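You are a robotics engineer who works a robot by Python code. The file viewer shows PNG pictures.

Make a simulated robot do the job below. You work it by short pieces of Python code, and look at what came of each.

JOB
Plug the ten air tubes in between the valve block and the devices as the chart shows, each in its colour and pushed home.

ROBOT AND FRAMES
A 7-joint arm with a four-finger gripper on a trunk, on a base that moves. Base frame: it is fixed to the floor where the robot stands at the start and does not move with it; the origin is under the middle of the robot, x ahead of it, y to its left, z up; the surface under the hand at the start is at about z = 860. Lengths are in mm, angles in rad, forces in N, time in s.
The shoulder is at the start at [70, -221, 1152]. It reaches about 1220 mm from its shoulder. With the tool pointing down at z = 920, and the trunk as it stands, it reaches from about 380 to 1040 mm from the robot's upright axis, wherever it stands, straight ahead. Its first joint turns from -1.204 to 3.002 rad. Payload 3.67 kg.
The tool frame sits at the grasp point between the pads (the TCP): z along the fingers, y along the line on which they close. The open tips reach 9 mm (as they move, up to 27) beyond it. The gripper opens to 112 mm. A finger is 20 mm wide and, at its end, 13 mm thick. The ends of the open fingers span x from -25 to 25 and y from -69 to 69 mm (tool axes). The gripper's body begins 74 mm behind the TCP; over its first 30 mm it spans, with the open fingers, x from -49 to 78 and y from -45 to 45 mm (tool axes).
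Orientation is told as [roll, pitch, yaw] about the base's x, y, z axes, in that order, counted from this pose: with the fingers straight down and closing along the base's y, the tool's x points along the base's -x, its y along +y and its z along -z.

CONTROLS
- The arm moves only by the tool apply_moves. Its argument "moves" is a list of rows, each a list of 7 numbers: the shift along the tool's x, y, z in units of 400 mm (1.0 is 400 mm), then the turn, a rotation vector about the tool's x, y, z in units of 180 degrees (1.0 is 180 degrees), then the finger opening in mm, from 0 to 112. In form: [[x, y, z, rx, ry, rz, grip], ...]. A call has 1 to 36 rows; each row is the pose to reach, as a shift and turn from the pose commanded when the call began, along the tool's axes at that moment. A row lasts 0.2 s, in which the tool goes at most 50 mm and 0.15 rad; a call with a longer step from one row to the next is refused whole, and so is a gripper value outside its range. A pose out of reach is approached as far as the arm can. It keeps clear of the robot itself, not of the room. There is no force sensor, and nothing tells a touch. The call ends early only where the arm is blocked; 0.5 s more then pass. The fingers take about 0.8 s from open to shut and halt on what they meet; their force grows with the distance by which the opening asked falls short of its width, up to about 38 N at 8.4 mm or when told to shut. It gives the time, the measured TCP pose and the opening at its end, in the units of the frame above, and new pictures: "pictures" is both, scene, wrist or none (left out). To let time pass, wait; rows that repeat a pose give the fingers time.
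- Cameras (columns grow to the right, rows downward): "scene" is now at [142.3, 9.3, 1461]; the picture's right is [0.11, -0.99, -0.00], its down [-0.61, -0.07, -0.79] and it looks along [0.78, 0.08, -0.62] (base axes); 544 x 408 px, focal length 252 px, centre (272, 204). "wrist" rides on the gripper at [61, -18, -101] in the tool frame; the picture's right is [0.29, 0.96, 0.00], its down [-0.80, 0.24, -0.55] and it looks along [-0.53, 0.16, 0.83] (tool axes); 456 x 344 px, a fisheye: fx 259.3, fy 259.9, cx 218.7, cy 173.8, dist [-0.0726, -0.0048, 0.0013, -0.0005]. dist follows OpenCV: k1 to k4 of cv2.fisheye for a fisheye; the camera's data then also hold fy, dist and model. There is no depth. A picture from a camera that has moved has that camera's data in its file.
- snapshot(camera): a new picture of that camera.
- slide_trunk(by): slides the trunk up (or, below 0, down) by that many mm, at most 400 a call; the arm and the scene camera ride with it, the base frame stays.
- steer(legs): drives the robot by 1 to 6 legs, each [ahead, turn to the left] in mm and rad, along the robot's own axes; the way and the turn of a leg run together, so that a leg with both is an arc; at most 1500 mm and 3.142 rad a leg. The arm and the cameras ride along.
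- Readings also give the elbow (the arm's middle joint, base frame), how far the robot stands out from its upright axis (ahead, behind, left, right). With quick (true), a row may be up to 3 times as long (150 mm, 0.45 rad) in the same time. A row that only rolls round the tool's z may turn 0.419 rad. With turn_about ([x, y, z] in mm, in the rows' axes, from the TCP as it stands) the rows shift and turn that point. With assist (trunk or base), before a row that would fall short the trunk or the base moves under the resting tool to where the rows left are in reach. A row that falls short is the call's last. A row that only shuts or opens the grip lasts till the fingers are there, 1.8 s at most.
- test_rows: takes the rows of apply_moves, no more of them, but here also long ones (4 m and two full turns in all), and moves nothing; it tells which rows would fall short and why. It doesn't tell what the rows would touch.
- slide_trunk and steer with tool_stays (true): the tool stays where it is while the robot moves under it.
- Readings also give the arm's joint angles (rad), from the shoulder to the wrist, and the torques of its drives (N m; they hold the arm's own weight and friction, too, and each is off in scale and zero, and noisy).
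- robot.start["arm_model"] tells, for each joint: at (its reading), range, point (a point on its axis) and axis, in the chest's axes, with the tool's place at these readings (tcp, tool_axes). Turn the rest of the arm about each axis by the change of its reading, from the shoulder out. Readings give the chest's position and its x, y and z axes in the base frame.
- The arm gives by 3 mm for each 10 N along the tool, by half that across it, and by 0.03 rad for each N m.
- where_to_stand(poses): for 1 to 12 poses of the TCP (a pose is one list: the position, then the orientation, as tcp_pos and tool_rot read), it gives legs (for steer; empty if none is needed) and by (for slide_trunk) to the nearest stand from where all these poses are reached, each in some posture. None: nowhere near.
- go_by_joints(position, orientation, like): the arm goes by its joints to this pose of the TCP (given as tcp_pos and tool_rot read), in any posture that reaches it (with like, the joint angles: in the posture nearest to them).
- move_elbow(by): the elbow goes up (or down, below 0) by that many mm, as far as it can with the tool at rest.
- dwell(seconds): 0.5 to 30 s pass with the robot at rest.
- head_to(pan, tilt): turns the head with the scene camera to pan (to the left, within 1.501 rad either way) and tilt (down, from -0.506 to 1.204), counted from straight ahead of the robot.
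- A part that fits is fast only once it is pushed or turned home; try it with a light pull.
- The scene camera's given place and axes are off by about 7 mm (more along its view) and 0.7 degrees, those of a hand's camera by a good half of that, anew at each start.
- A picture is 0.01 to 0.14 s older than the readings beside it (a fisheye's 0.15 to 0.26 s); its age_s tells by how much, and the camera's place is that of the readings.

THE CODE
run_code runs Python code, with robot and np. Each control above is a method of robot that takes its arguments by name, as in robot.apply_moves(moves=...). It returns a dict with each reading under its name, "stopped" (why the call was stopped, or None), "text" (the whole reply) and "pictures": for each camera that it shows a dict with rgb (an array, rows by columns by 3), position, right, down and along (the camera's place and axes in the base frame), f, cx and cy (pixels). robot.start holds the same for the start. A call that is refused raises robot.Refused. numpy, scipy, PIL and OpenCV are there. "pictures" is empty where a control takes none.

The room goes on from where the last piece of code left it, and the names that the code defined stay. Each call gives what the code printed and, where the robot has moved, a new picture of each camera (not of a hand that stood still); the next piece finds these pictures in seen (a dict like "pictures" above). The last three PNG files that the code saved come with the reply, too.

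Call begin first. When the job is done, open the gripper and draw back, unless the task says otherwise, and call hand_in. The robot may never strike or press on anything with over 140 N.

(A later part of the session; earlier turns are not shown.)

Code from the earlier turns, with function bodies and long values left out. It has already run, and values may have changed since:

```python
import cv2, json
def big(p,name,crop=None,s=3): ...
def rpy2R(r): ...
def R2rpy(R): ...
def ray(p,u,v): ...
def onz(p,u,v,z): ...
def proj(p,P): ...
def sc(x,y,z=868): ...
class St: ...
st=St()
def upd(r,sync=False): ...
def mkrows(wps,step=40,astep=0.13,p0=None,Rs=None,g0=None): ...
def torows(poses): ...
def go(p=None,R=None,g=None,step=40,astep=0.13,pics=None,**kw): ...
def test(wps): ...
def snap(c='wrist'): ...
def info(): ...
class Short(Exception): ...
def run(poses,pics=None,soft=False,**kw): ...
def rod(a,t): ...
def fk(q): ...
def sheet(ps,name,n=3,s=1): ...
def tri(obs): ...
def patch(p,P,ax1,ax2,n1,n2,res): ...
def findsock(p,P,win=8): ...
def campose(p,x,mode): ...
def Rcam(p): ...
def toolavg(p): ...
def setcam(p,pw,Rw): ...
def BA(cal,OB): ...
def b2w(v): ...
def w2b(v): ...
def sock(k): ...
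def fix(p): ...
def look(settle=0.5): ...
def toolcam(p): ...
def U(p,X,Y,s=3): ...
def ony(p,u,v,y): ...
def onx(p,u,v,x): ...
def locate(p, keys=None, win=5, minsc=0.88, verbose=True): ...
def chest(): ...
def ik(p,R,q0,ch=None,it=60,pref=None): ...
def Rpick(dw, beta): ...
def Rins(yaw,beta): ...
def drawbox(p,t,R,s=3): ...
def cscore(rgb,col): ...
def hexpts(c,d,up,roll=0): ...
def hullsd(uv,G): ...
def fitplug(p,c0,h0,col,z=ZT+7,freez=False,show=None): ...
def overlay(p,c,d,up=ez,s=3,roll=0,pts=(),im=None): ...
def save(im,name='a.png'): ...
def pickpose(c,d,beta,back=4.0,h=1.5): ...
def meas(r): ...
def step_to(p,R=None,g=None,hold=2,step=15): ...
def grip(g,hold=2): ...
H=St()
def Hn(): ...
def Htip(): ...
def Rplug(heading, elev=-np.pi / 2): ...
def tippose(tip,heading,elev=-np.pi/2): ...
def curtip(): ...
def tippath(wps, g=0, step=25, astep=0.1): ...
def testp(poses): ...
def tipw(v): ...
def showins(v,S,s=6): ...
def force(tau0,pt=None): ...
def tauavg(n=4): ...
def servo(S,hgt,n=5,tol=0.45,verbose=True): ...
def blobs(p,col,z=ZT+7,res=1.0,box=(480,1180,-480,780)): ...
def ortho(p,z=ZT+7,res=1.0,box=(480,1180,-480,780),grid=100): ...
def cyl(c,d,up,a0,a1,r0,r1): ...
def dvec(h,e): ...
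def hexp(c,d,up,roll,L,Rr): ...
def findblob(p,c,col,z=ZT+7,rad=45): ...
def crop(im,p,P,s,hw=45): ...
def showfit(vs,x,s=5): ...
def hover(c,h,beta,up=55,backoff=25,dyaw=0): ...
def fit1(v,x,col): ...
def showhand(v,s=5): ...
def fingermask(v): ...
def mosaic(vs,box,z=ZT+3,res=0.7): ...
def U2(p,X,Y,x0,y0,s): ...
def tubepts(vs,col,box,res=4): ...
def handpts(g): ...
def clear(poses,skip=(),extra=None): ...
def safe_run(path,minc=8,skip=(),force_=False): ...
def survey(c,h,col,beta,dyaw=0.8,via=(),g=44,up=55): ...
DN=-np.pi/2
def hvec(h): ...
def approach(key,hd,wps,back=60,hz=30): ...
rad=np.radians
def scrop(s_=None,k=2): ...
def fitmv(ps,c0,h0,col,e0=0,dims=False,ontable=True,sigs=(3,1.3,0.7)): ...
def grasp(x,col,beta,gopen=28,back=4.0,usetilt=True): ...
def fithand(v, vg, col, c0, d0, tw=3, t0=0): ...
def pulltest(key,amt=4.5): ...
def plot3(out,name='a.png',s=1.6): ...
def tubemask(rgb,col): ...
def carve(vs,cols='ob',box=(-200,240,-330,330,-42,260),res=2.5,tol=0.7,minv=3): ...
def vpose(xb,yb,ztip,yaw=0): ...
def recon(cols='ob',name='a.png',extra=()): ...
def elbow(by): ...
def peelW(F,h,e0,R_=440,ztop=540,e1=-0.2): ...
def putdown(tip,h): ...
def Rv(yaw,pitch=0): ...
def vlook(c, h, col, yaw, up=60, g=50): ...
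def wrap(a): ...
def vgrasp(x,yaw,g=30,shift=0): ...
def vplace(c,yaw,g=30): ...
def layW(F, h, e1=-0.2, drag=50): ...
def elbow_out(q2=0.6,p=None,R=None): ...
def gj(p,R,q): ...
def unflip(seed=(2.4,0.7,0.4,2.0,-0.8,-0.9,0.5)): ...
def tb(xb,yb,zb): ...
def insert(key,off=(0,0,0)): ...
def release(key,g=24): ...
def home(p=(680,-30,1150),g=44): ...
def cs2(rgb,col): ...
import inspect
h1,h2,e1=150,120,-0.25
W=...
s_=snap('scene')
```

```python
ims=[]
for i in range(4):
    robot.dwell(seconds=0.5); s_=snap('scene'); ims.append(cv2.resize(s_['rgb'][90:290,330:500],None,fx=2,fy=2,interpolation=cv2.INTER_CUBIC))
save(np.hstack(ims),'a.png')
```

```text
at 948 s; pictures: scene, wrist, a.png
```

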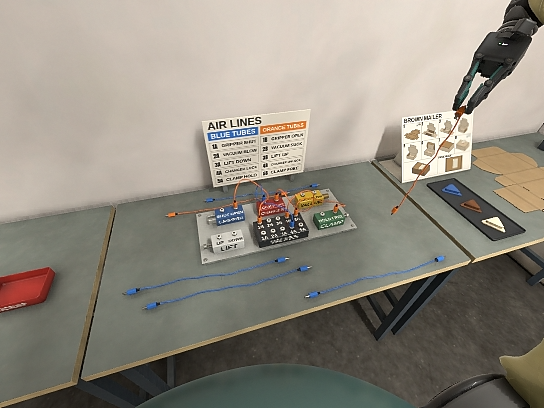

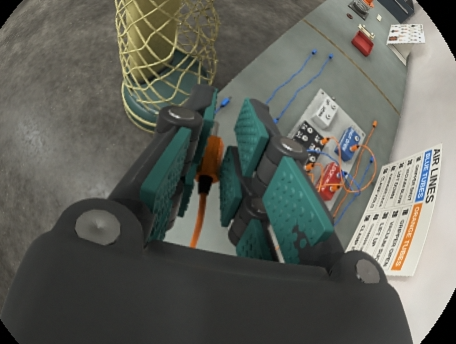

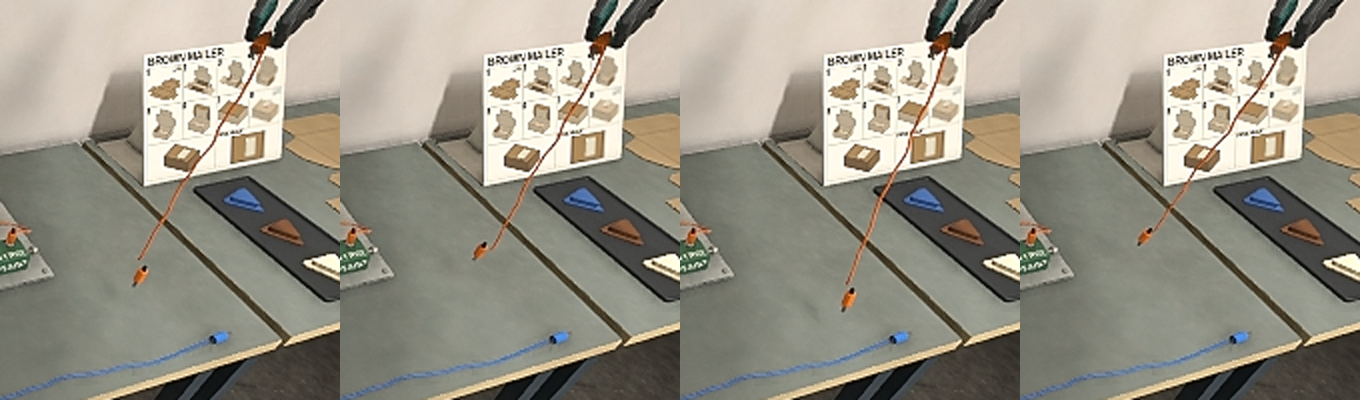

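```python
robot.dwell(seconds=20)
ims=[]
for i in range(4):
    robot.dwell(seconds=0.5); s_=snap('scene'); ims.append(cv2.resize(s_['rgb'][90:290,330:500],None,fx=2,fy=2,interpolation=cv2.INTER_CUBIC))
save(np.hstack(ims),'a.png')
```

```text
at 974 s; pictures: scene, wrist, a.png
```

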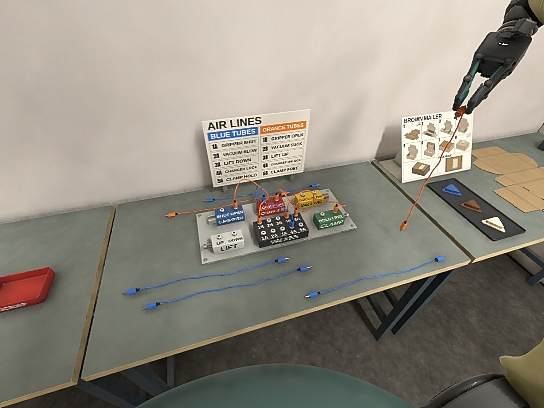

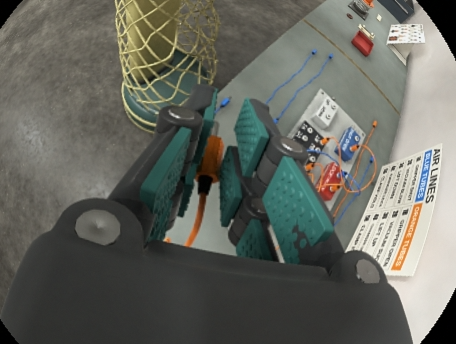

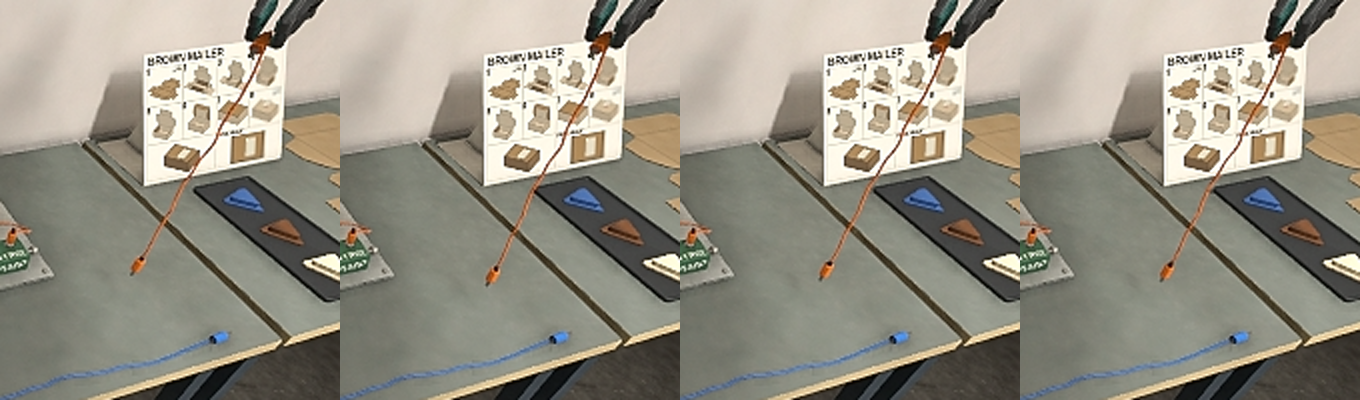

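```python
W=[(curtip(),rad(120),-0.25),((640,-225,1335),rad(120),-0.25),((645,-170,1300),rad(120),-0.25),((660,-90,1268),rad(120),-0.25),((685,10,1222),rad(128),-0.3),((715,100,1160),rad(142),-0.45),((745,160,1085),rad(158),-0.75),((765,160,1020),rad(175),-1.25)]
safe_run(tippath(W,step=18))
s_=snap('scene'); info()
save(cv2.resize(s_['rgb'],None,fx=2,fy=2,interpolation=cv2.INTER_CUBIC),'a.png')
```

```text
t 983.2 p [ 754.5  161.5 1070.8] err [ 2.3  0.1 -0.5] rerr [-0.003 -0.003 -0.001] w 16.1 q [ 2.522  0.063  0.168  2.091 -0.572 -0.34   0.721]
at 983 s; pictures: scene, wrist, a.png
```

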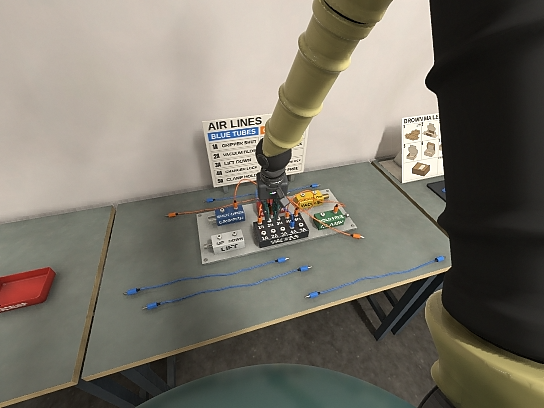

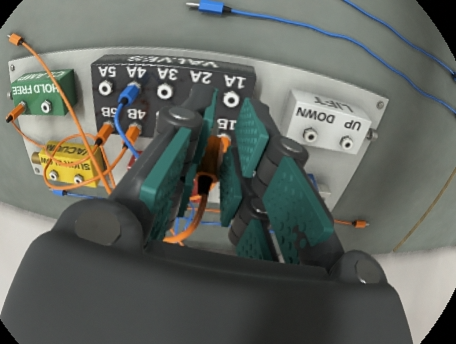

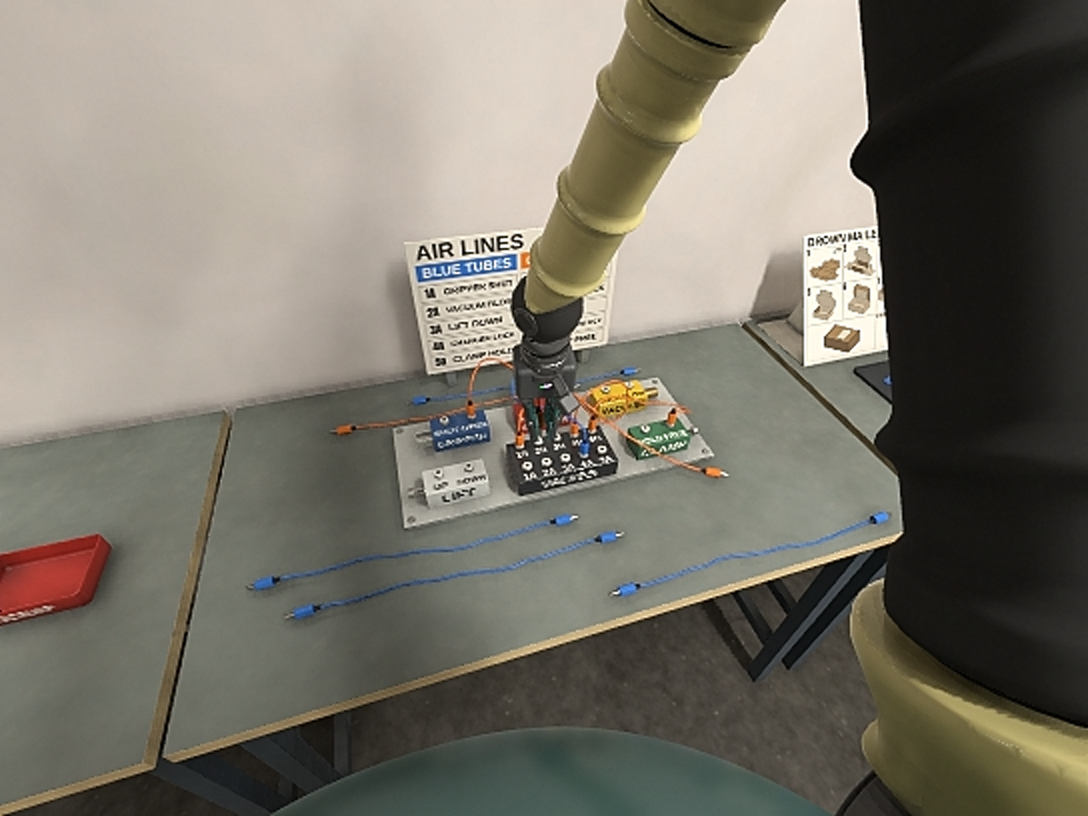

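```python
hd=rad(183)
S=sock('2B')
v=approach('2B',hd,[(curtip(),rad(175),-1.25),(S+hvec(hd)*70+[0,0,70],hd,DN)],back=45,hz=40)
```

```text
locate ['1A', '2A', '2B', '3A', '3B', '5A', 'DOWN', 'UP', 'BLOW'] dx [ 0.8  0.5 -0.9] [-0.001  0.    -0.001] px 0.06
t 986.0 p [825.5 138.9 974.9] err [ 3.5 -3.1  0.1] rerr [-0.008  0.003 -0.006] w 16.1 q [ 2.311 -0.215 -0.087  2.051 -0.614  0.262  0.749]
tip-sock [ 3.717 -2.751 11.105]
home clearance {'valves': 3.4, 'p1B': 6.2, 'p2A': 7.1, 'p1A': 10.7} open {'p1B': 2.2, 'valves': 3.4, 'p1A': 8.3, 'p3A': 8.6}
at 986 s; pictures: scene, wrist, a.png
```

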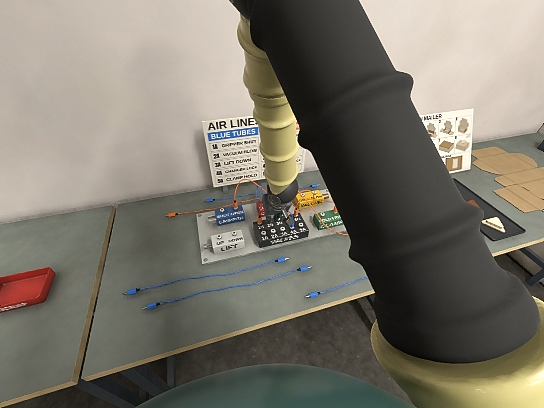

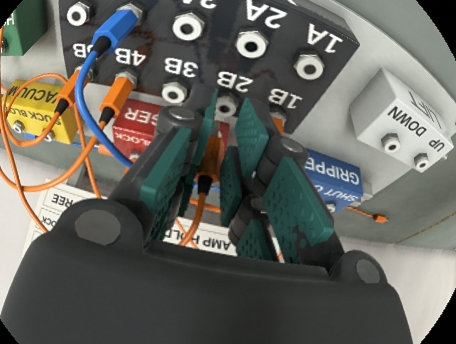

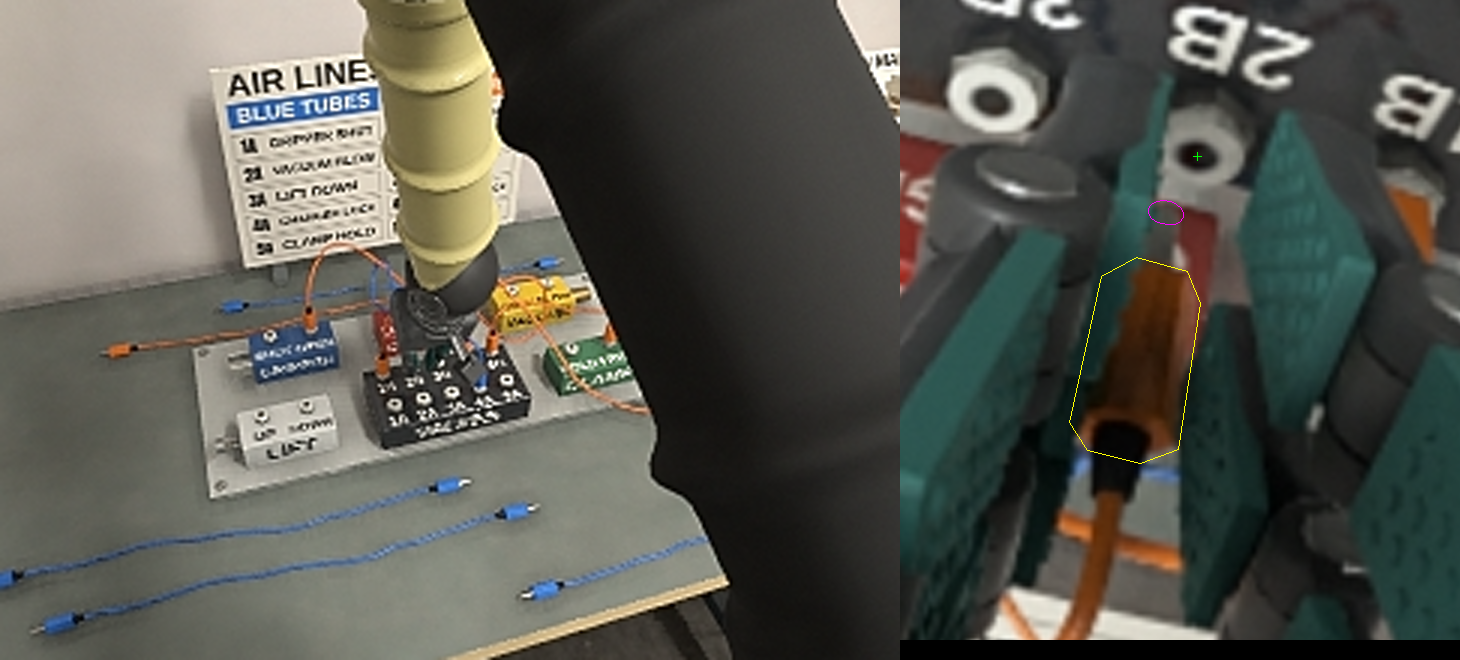

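```python
ok=insert('2B'); info()
```

```text
servo 7 [-0.1  0.2 -0.3]
0.7/3N -1.1/2N -3.2/2N -6.0/3N -8.7/3N -10.4/5N -13.9/5N -15.5/10N -15.6/17N | tip [ -0.1   0.2 -15.6] w 16.1 n 7
pull: tip [ -0.6   0.2 -14.6] F [-3.2 -2.6 -6.6]
NOT OK
t 1000.7 p [821.3 142.7 948.2] err [ 1.9 -2.   0.4] rerr [-0.006 -0.002 -0.008] w 16.1 q [ 2.26  -0.246 -0.106  2.047 -0.571  0.316  0.735]
at 1001 s; pictures: scene, wrist, i.png
```

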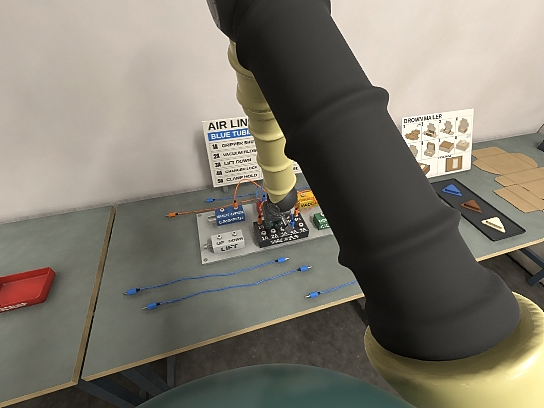

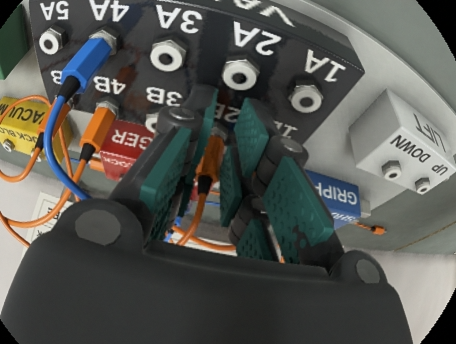

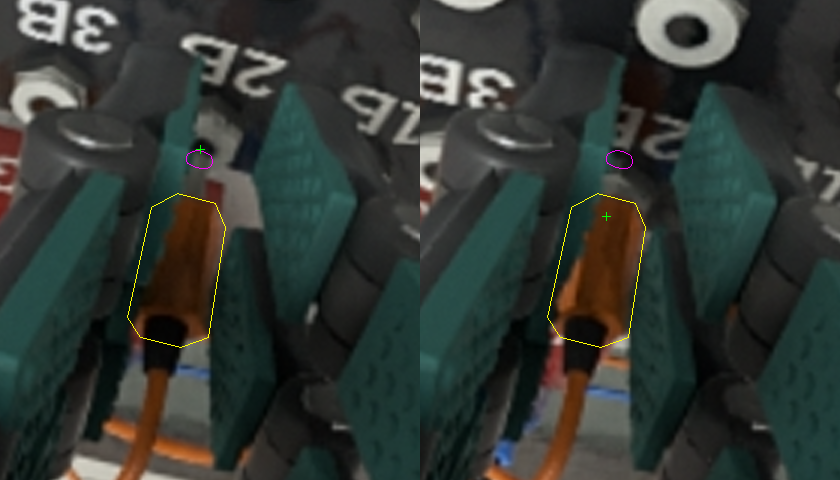

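```python
S=sock('2B')
def prof(zs,key):
    S=sock(key); L=[]
    for zc in zs:
        v=locate(step_to(H.P0+[0,0,zc-H.z0],hold=3),verbose=False); e=tipw(v)-S; F=force(H.tau0)
        L.append(f'{zc}:{e[2]:.1f}/{F[2]:.0f}N')
    print(' '.join(L)); return v
v=prof((-20,-25,-27,-20,-15,-12,-10,-8.5,-15.5),'2B')
save(showins(v,S,4),'i.png')
```

```text
-20:-14.7/9N -25:-15.7/17N -27:-15.8/20N -20:-15.8/11N -15:-15.7/0N -12:-15.6/-4N -10:-14.5/-8N -8.5:-12.8/-6N -15.5:-12.8/8N
at 1009 s; pictures: scene, wrist, i.png
```

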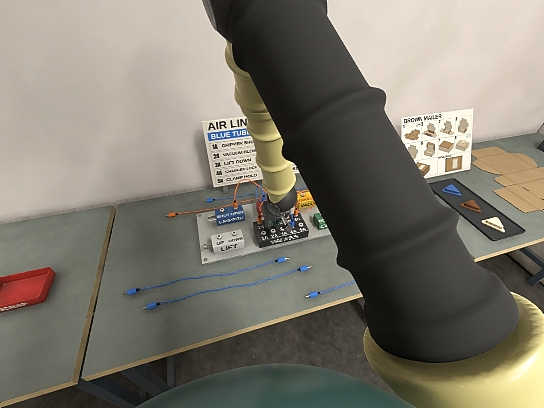

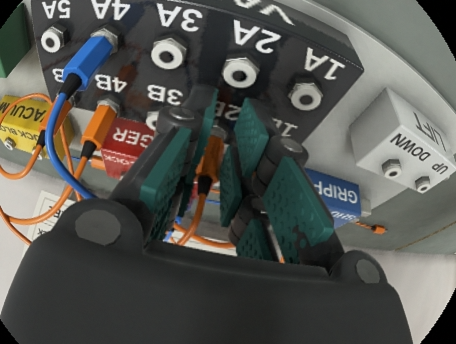

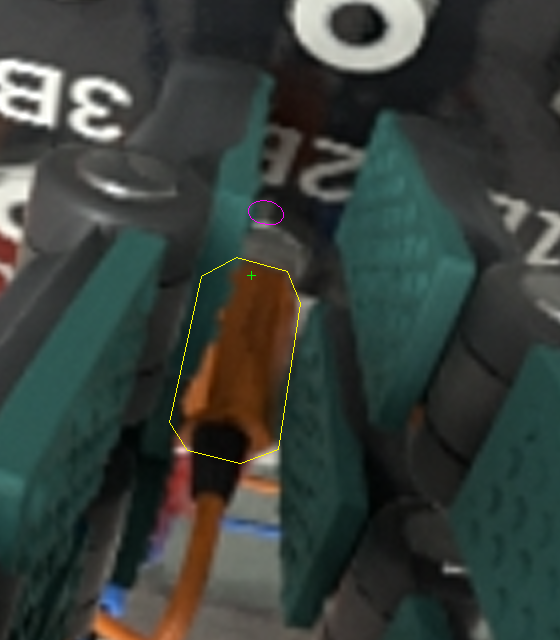

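```python
v=prof((-17,-19,-21,-23,-26,-29,-31,-22,-16.5),'2B')
save(showins(v,S,4),'i.png'); info()
```

```text
-17:-12.9/10N -19:-14.9/10N -21:-15.7/10N -23:-15.8/16N -26:-15.8/21N -29:-16.5/28N -31:-16.5/29N -22:-16.5/13N -16.5:-16.5/3N
t 1016.9 p [821.5 143.4 946.1] err [ 2.1 -1.3 -1.3] rerr [-0.006 -0.003 -0.006] w 16.1 q [ 2.257 -0.253 -0.112  2.046 -0.574  0.319  0.745]
at 1017 s; pictures: scene, wrist, i.png
```

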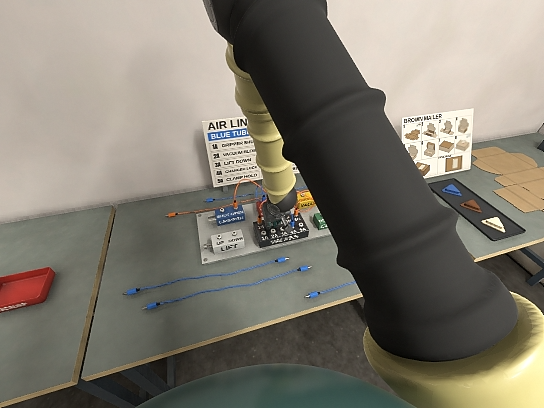

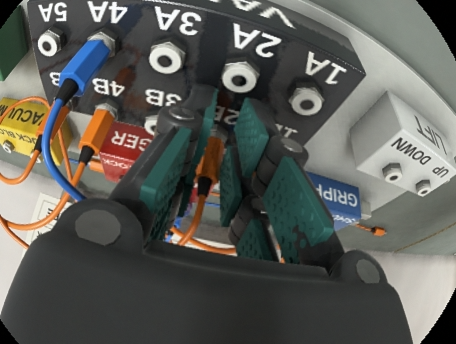

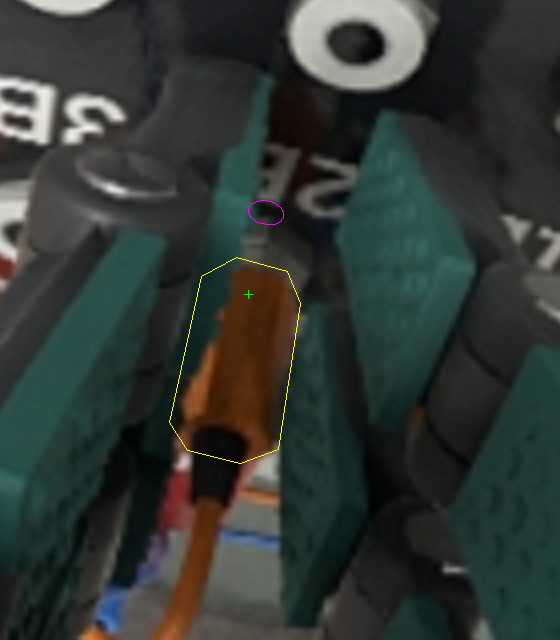

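```python
H.ims=[H.ims[-1]]
hv=release('2B'); go(st.cp+hv*50+[0,0,20],step=15); go(st.cp+hv*20+[0,0,80]); 
home()
v=look(); s_=snap('scene'); info()
save(np.hstack([scrop(s_,3),cv2.resize(v['rgb'],(875,660))]),'a.png'); save(ortho(s_,res=1.2),'b.png')
```

```text
t 1024.5 p [ 679.2  -32.7 1152.6] err [-0.8 -2.7  2.6] rerr [-0.002 -0.     0.002] w 43.3 q [ 2.777  0.424 -0.047  2.149 -0.63  -0.679  0.319]
at 1025 s; pictures: scene, wrist, i.png, a.png, b.png
```

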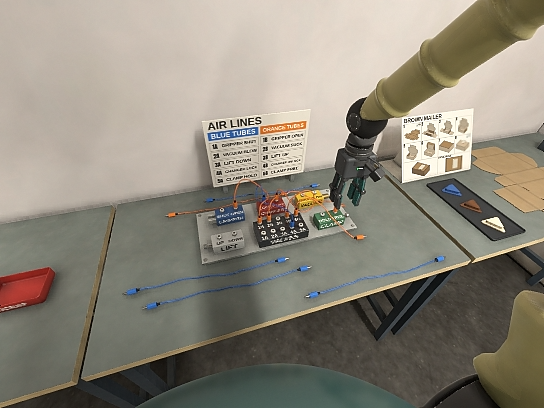

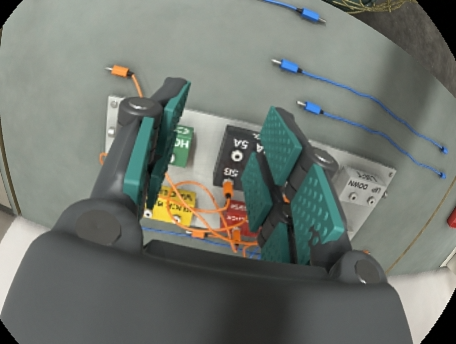

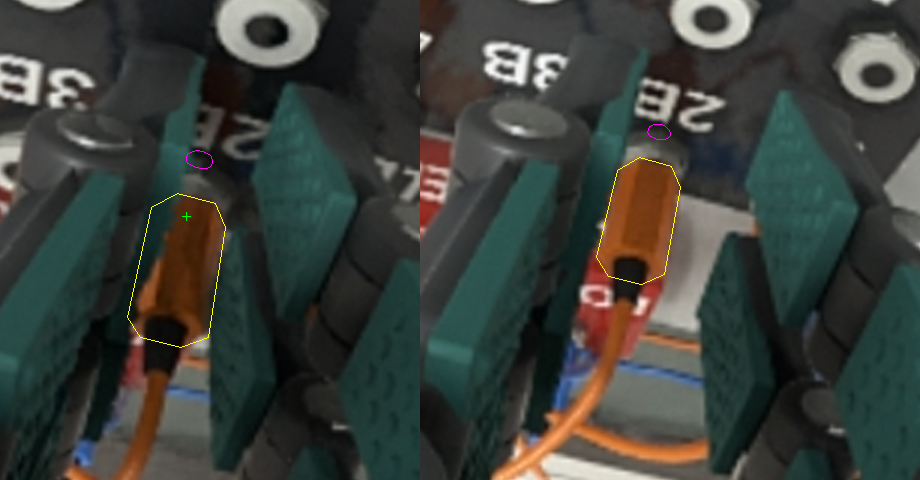

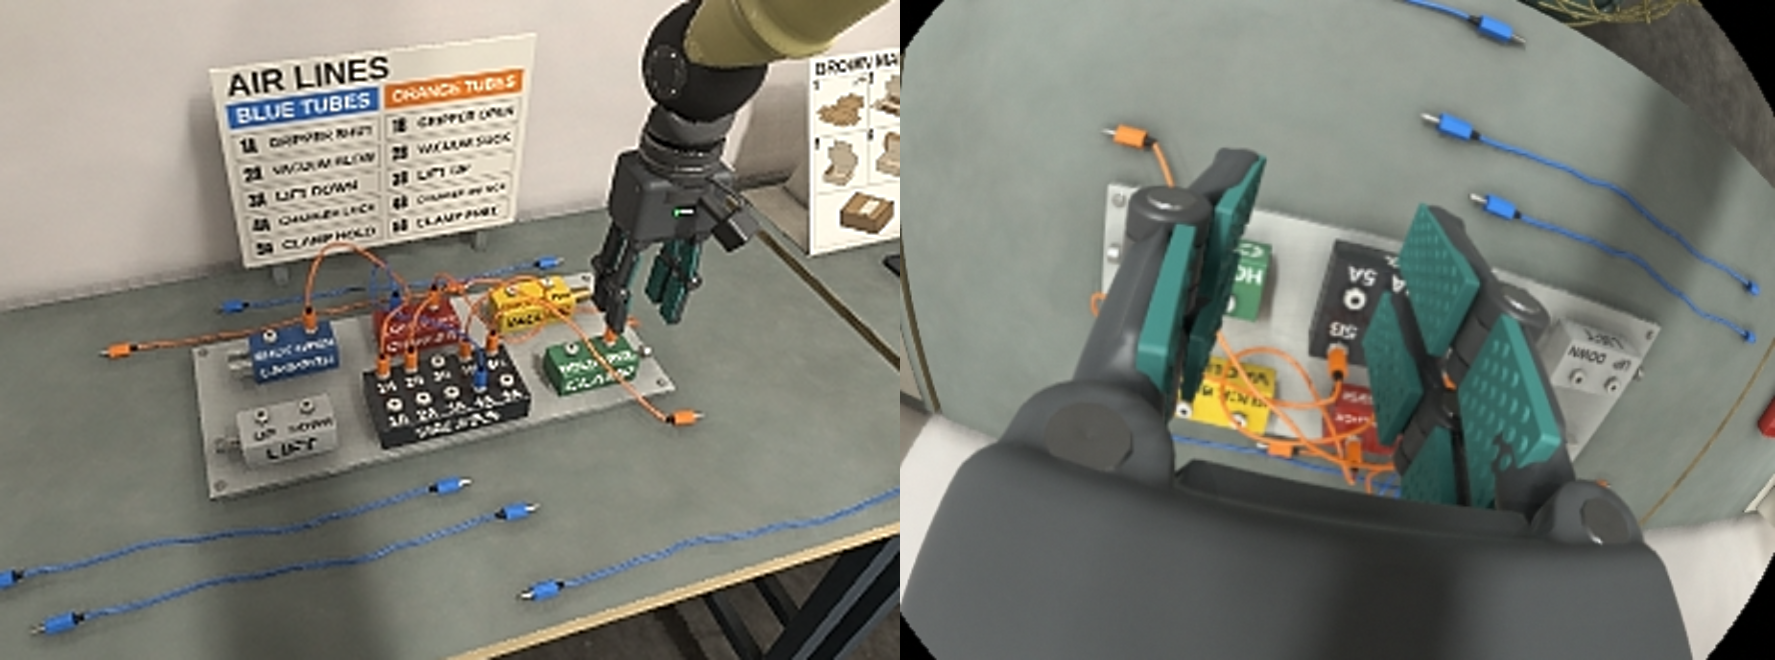

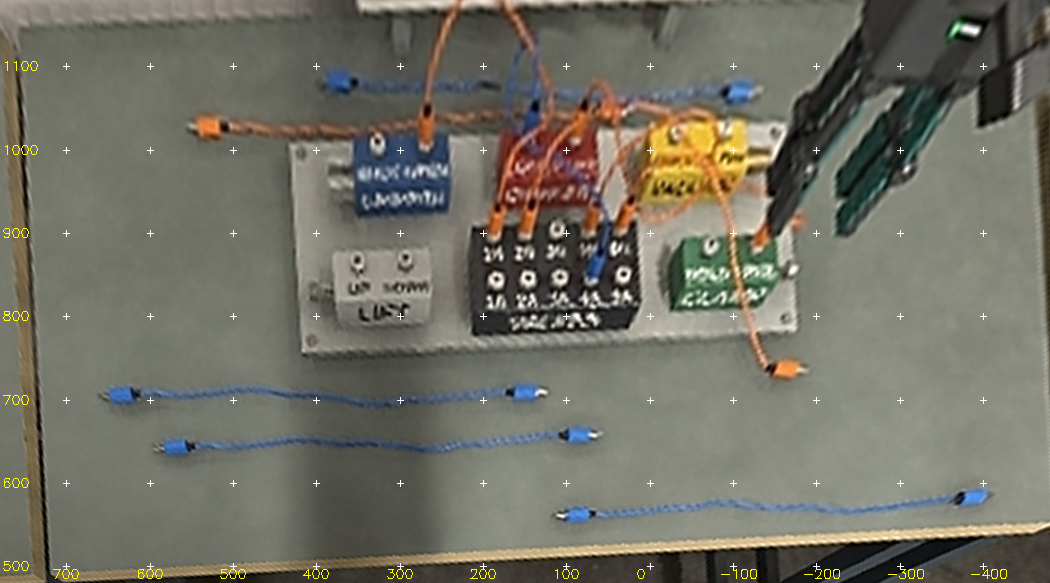

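```python
beta=rad(28)
x=survey((730,-178),rad(-90),'o',beta,dyaw=0.6)
info()
```

```text
blob [ 731.726 -184.098  867.   ]
fit [ 731.507 -183.429  866.888   -1.655    0.      -0.067] 0.151
grasp clearance {'table': 1.5, 'plate': 7.5, 'clamp': 17.5, 'p4A': 22.1} every row is in reach
t 1033.4 p [ 750.  -146.4  952.3] err [ 2.5 -1.4  1.3] rerr [-0.002 -0.006 -0.003] w 43.3 q [ 2.054  0.065 -0.07   1.784 -1.265 -1.115 -0.295]
at 1033 s; pictures: scene, wrist, a.png
```

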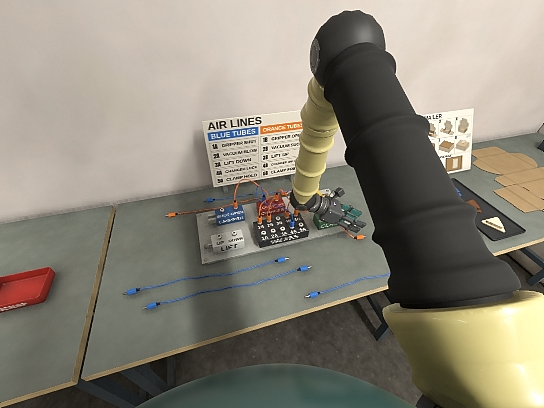

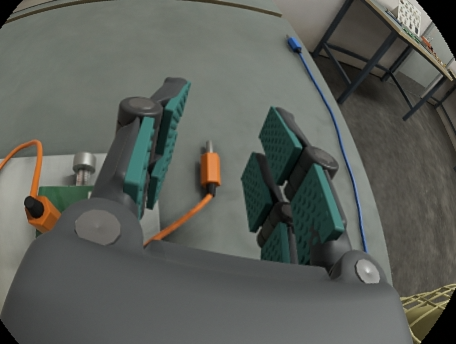

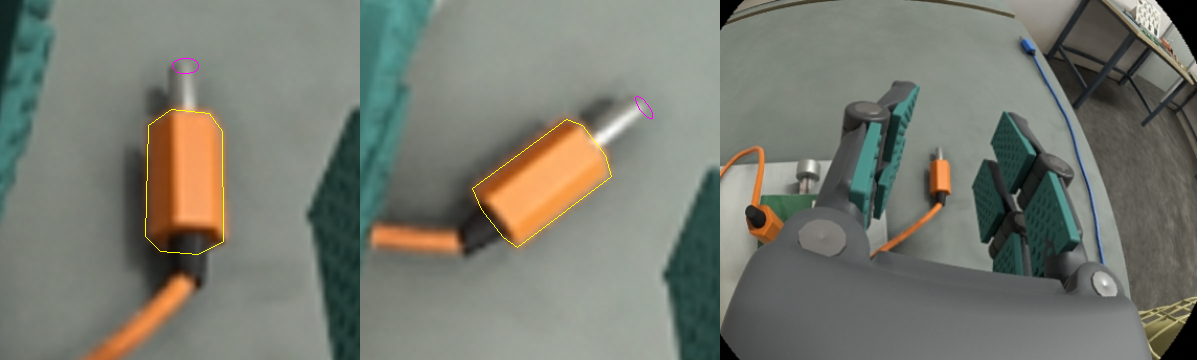

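```python
v=grasp(x,'o',beta,gopen=28,back=4.0,usetilt=True); info(); print(H.c,H.d,np.degrees(H.h))
```

```text
clearance {'plate': 7.7, 'clamp': 17.5, 'p4A': 22.1}
fit [ 732.093 -183.219  866.986   -1.652    0.001   -0.008] 0.154 off [ 1.59 -0.39  0.38]
fit [ 731.348 -182.704  866.987   -1.653    0.001    0.066] 0.151 err [ 0.052  0.526 -0.129] free tilt 0.048 F [-0.8 -0.  -0.9]
in hand [-18.334   0.8    27.43 ] [ 0.466 -0.007  0.885]
width 16.6
t 1041.6 p [ 734.  -167.6  923.4] err [ 2.  -2.1  1.8] rerr [-0.003 -0.005 -0.006] w 16.6 q [ 2.019  0.037 -0.127  1.862 -1.456 -0.997 -0.187]
[-18.334  -0.3    27.43 ] [0.466 0.    0.885] -94.70454531998593
at 1042 s; pictures: scene, wrist, g.png
```

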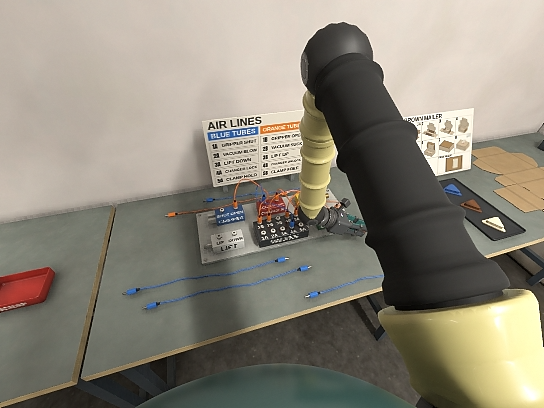

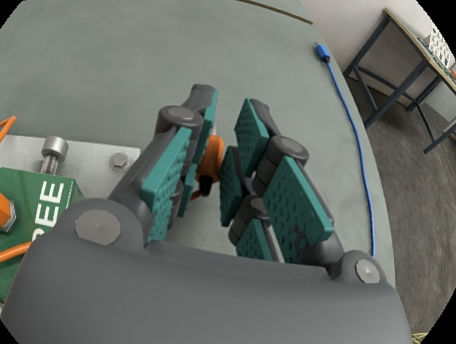

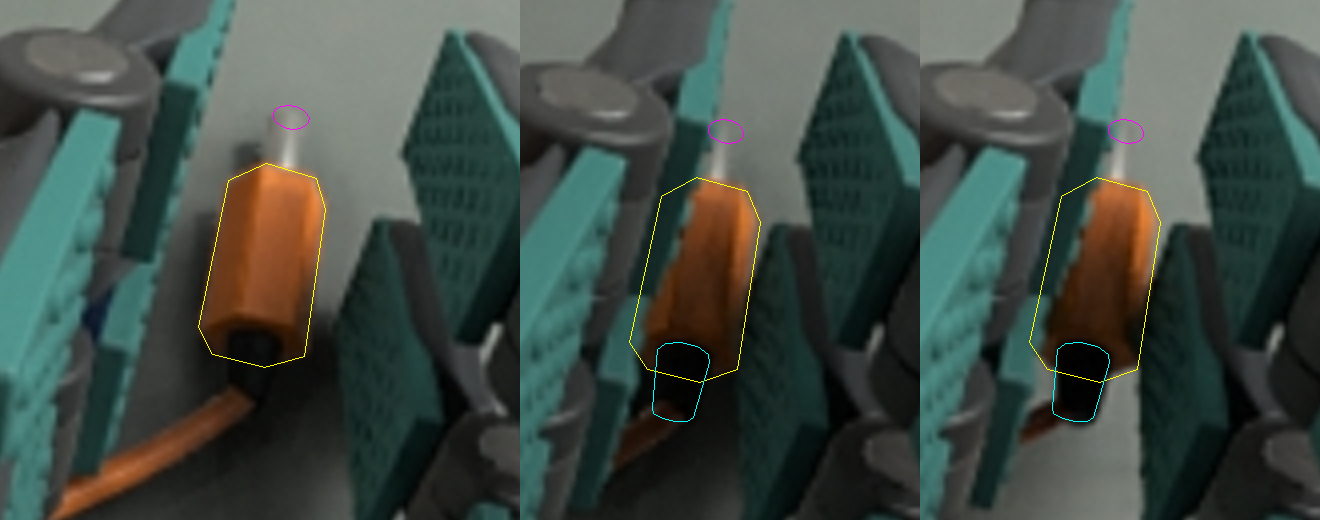

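```python
h=H.h; hd=rad(-95)
W=[(curtip(),h,0),((735,-200,980),h,-0.15),((780,-195,1050),h,-0.55),((870,-190,1060),hd,-1.1),((955,-165,1030),hd,DN)]
safe_run(tippath(W,step=20))
v=look(); s_=snap('scene'); info()
save(np.hstack([scrop(s_,3),cv2.resize(v['rgb'],(875,660))]),'a.png')
```

```text
t 1047.8 p [ 953.5 -195.8 1074.1] err [ 1.3 -1.9 -0.6] rerr [-0.002 -0.005 -0.003] w 16.6 q [ 2.051  0.864  0.574  1.152 -0.475 -1.162 -1.663]
at 1048 s; pictures: scene, wrist, a.png
```

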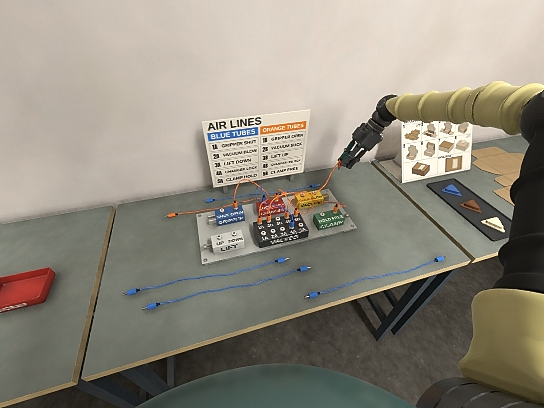

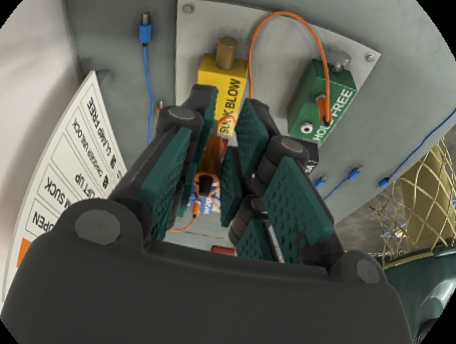

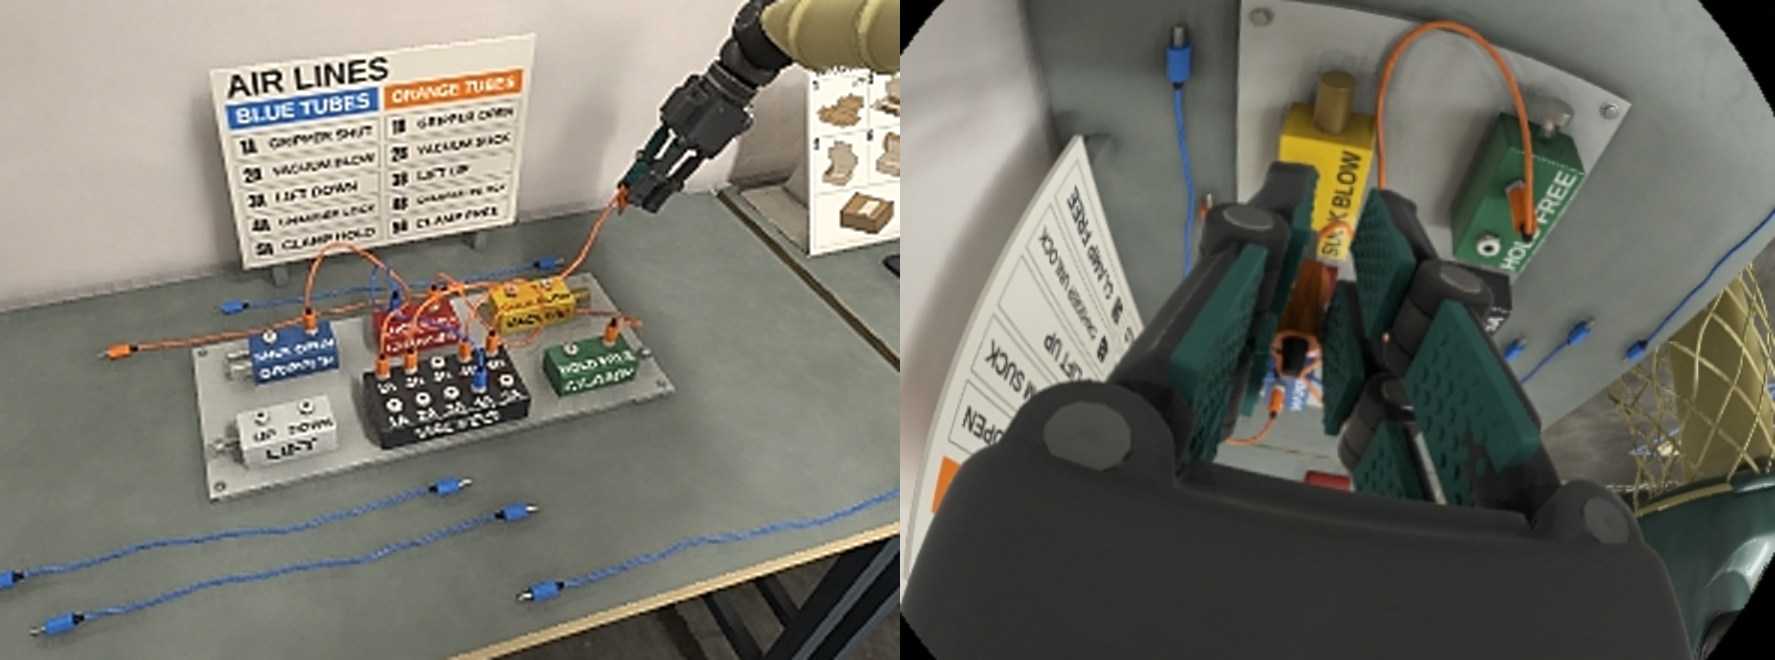

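```python
W=[(curtip(),hd,DN),((1000,-185,990),hd,DN),((1020,-180,950),hd,DN),((1005,-130,945),hd,DN),((985,-95,945),hd,DN)]
safe_run(tippath(W,step=15))
v=look(); s_=snap('scene'); info()
save(np.hstack([scrop(s_,3),cv2.resize(v['rgb'],(875,660))]),'a.png')
```

```text
t 1051.8 p [ 985.4 -125.7  987.5] err [ 3.2 -1.8 -2.2] rerr [ 0.001 -0.002 -0.   ] w 16.6 q [ 1.894  0.759  0.616  1.108 -0.417 -1.054 -1.67 ]
at 1052 s; pictures: scene, wrist, a.png
```

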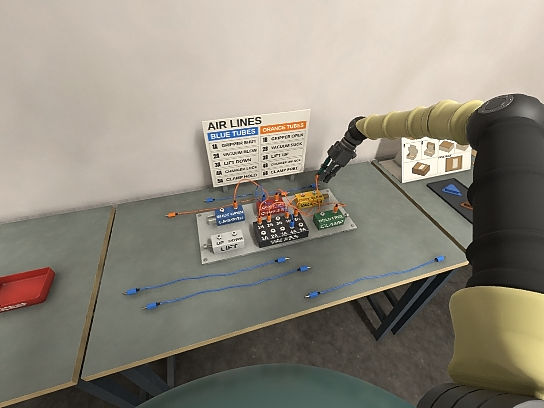

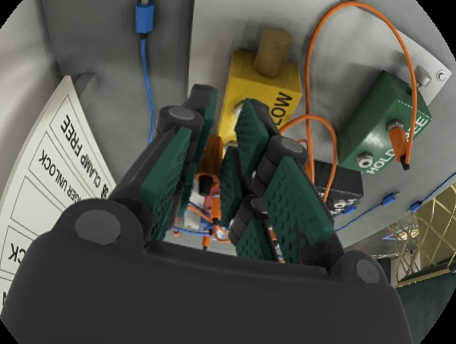

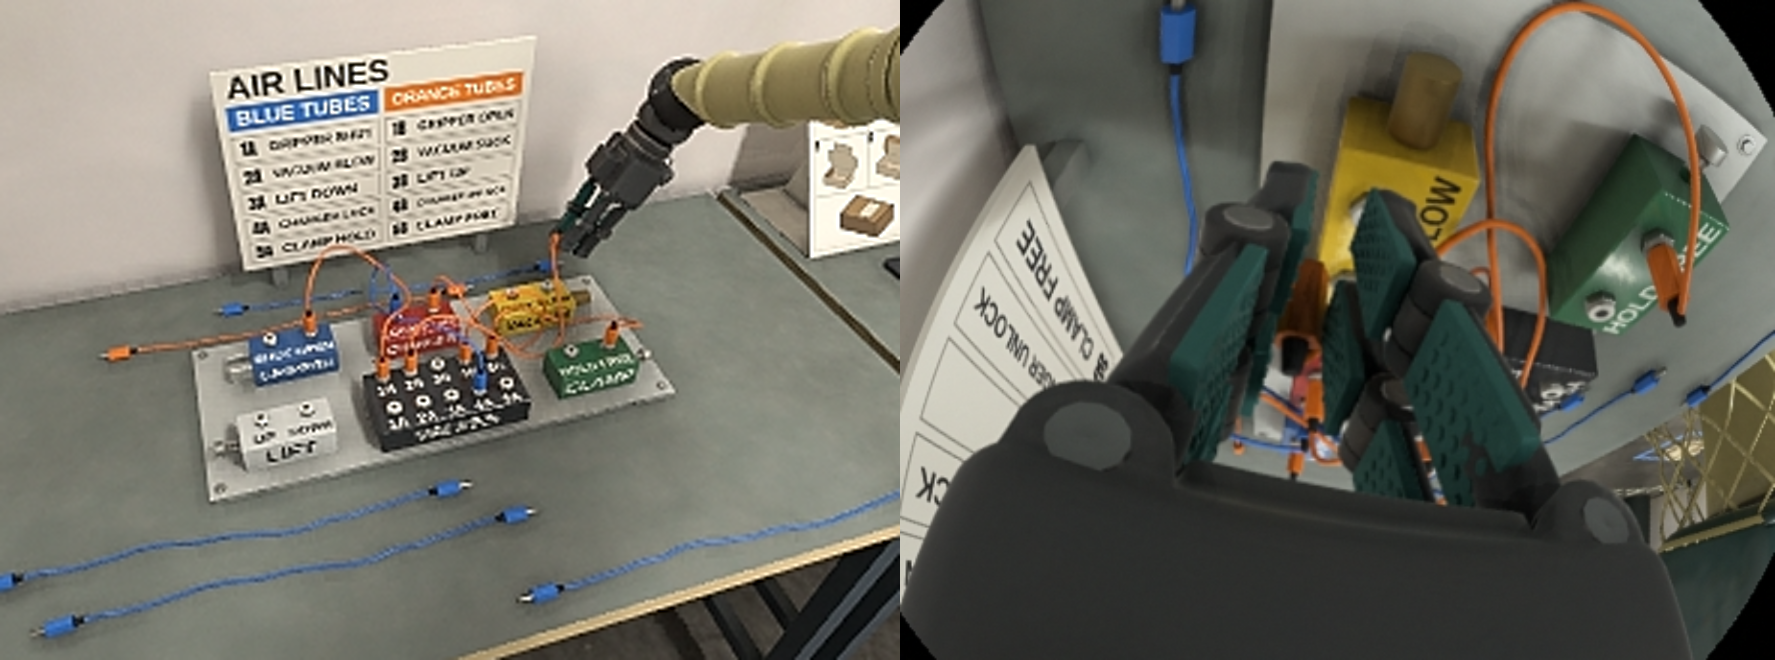

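```python
hd=rad(-75); S=sock('SUCK')
v=approach('SUCK',hd,[(curtip(),rad(-95),DN),((975,-40,960),rad(-85),DN),((962,5,955),hd,DN)],back=-15,hz=30)
```

```text
locate ['BLOW', 'HOLD'] dx [ 0.7 -0.1 -1. ] [ 0.    -0.    -0.001] px 0.01
t 1054.3 p [972.9 -61.3 975.9] err [ 2.  -3.2  1.1] rerr [-0.006 -0.003 -0.004] w 16.1 q [ 1.855  0.681  0.654  1.11  -0.454 -1.155 -1.89 ]
tip-sock [ 2.579 -2.868 12.052]
home clearance {'vacuum': 3.3, 'pBLOW': 5.8, 'plate': 39.3} open {'vacuum': 3.3, 'pBLOW': 5.6, 'plate': 39.3}
at 1054 s; pictures: scene, wrist, a.png
```

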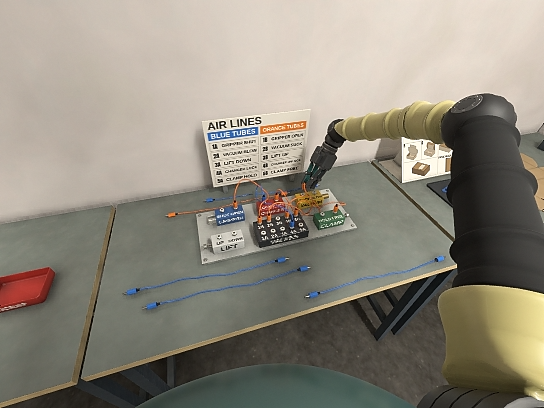

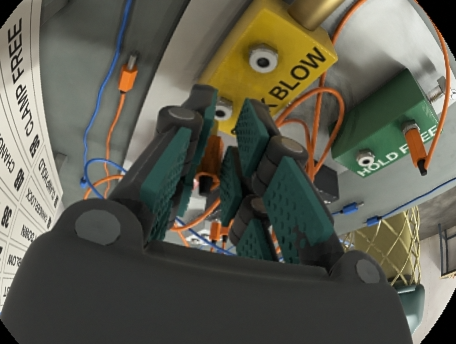

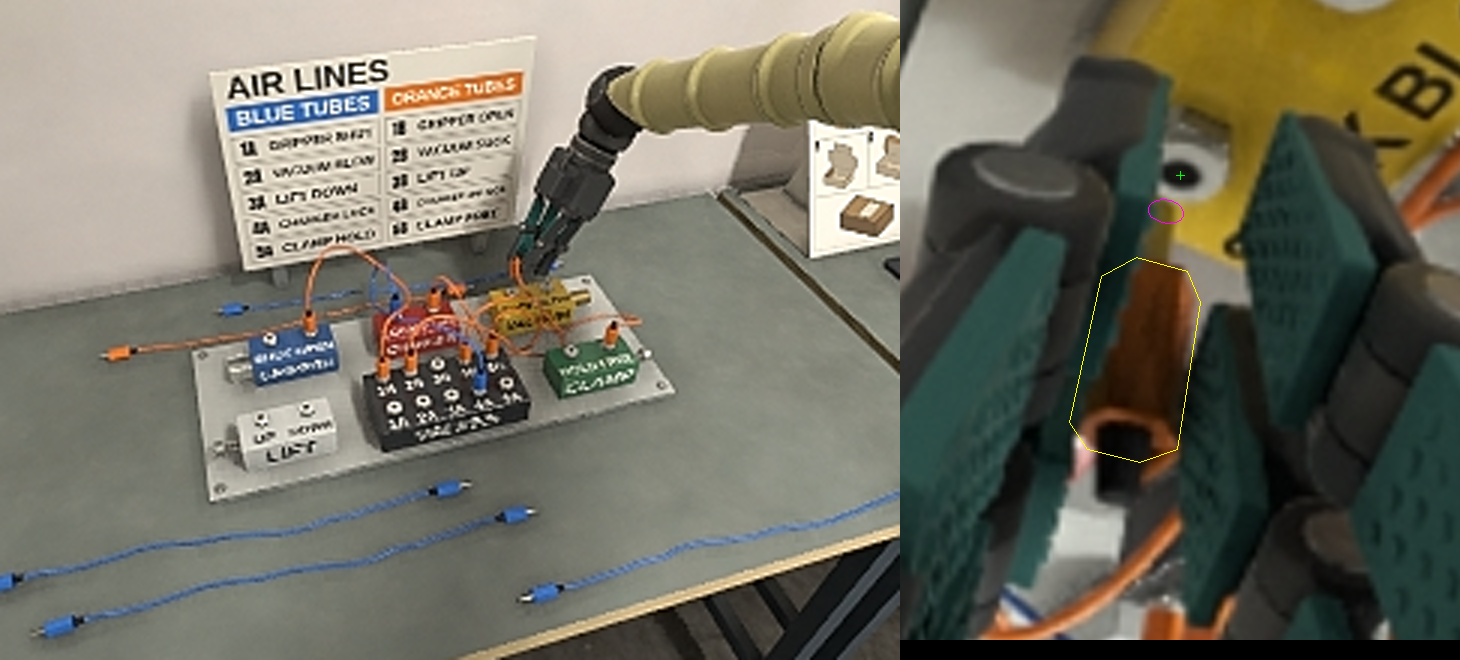

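```python
ok=insert('SUCK'); info()
```

```text
servo 2 [-0.4  0.1  0.1]
-0.2/-1N -1.1/2N -3.8/2N -5.5/3N -9.3/4N -11.0/8N -14.7/9N -16.4/14N -16.3/17N | tip [ -0.1   0.4 -16.3] w 16.1 n 2
pull: tip [ -0.1  -0.1 -16.4] F [ 0.3  2.7 -3.9]
OK
t 1072.5 p [972.2 -59.1 947.3] err [ 3.6 -2.7  1.5] rerr [ 0.    -0.004 -0.004] w 16.1 q [ 1.81   0.681  0.674  1.1   -0.461 -1.133 -1.901]
at 1073 s; pictures: scene, wrist, i.png
```

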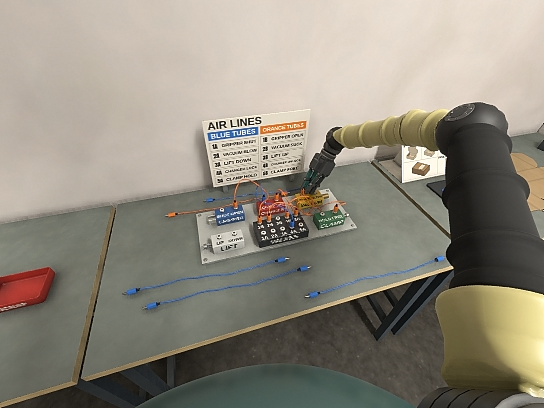

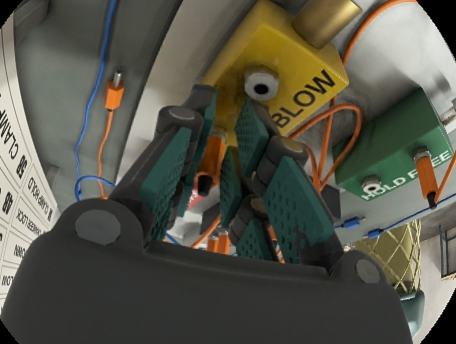

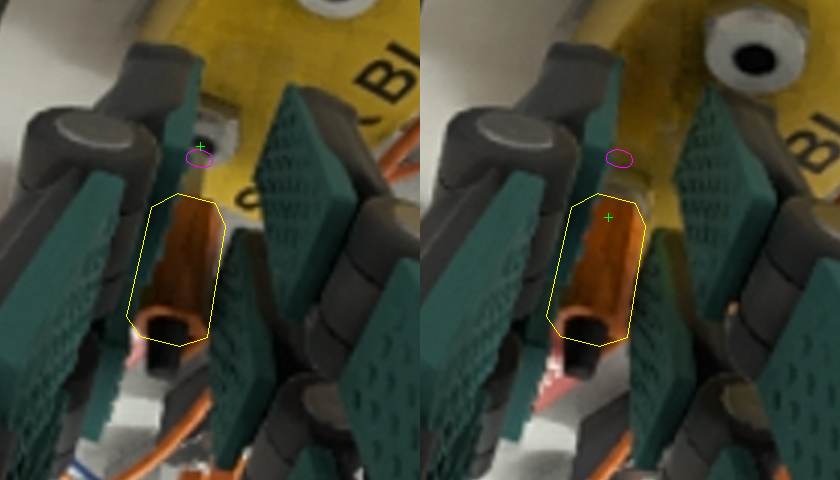

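```python
hv=release('SUCK'); go(st.cp+hv*50+[0,0,20],step=15); go(st.cp+hv*20+[0,0,80])
home()
vs=recon('ob'); home()
s_=snap('scene'); info()
save(scrop(s_,4),'b.png')
```

```text
None [ 679.1  -29.3 1150.2] [340.9, -287.1, 1594.7] [ 2.702  0.876  0.295  2.149 -1.127 -1.058  0.73 ]
t 1103.3 p [ 679.1  -29.3 1150.2] err [0. 0. 0.] rerr [0. 0. 0.] w 43.9 q [ 2.702  0.876  0.295  2.149 -1.127 -1.058  0.73 ]
at 1103 s; pictures: scene, wrist, i.png, a.png, b.png
```

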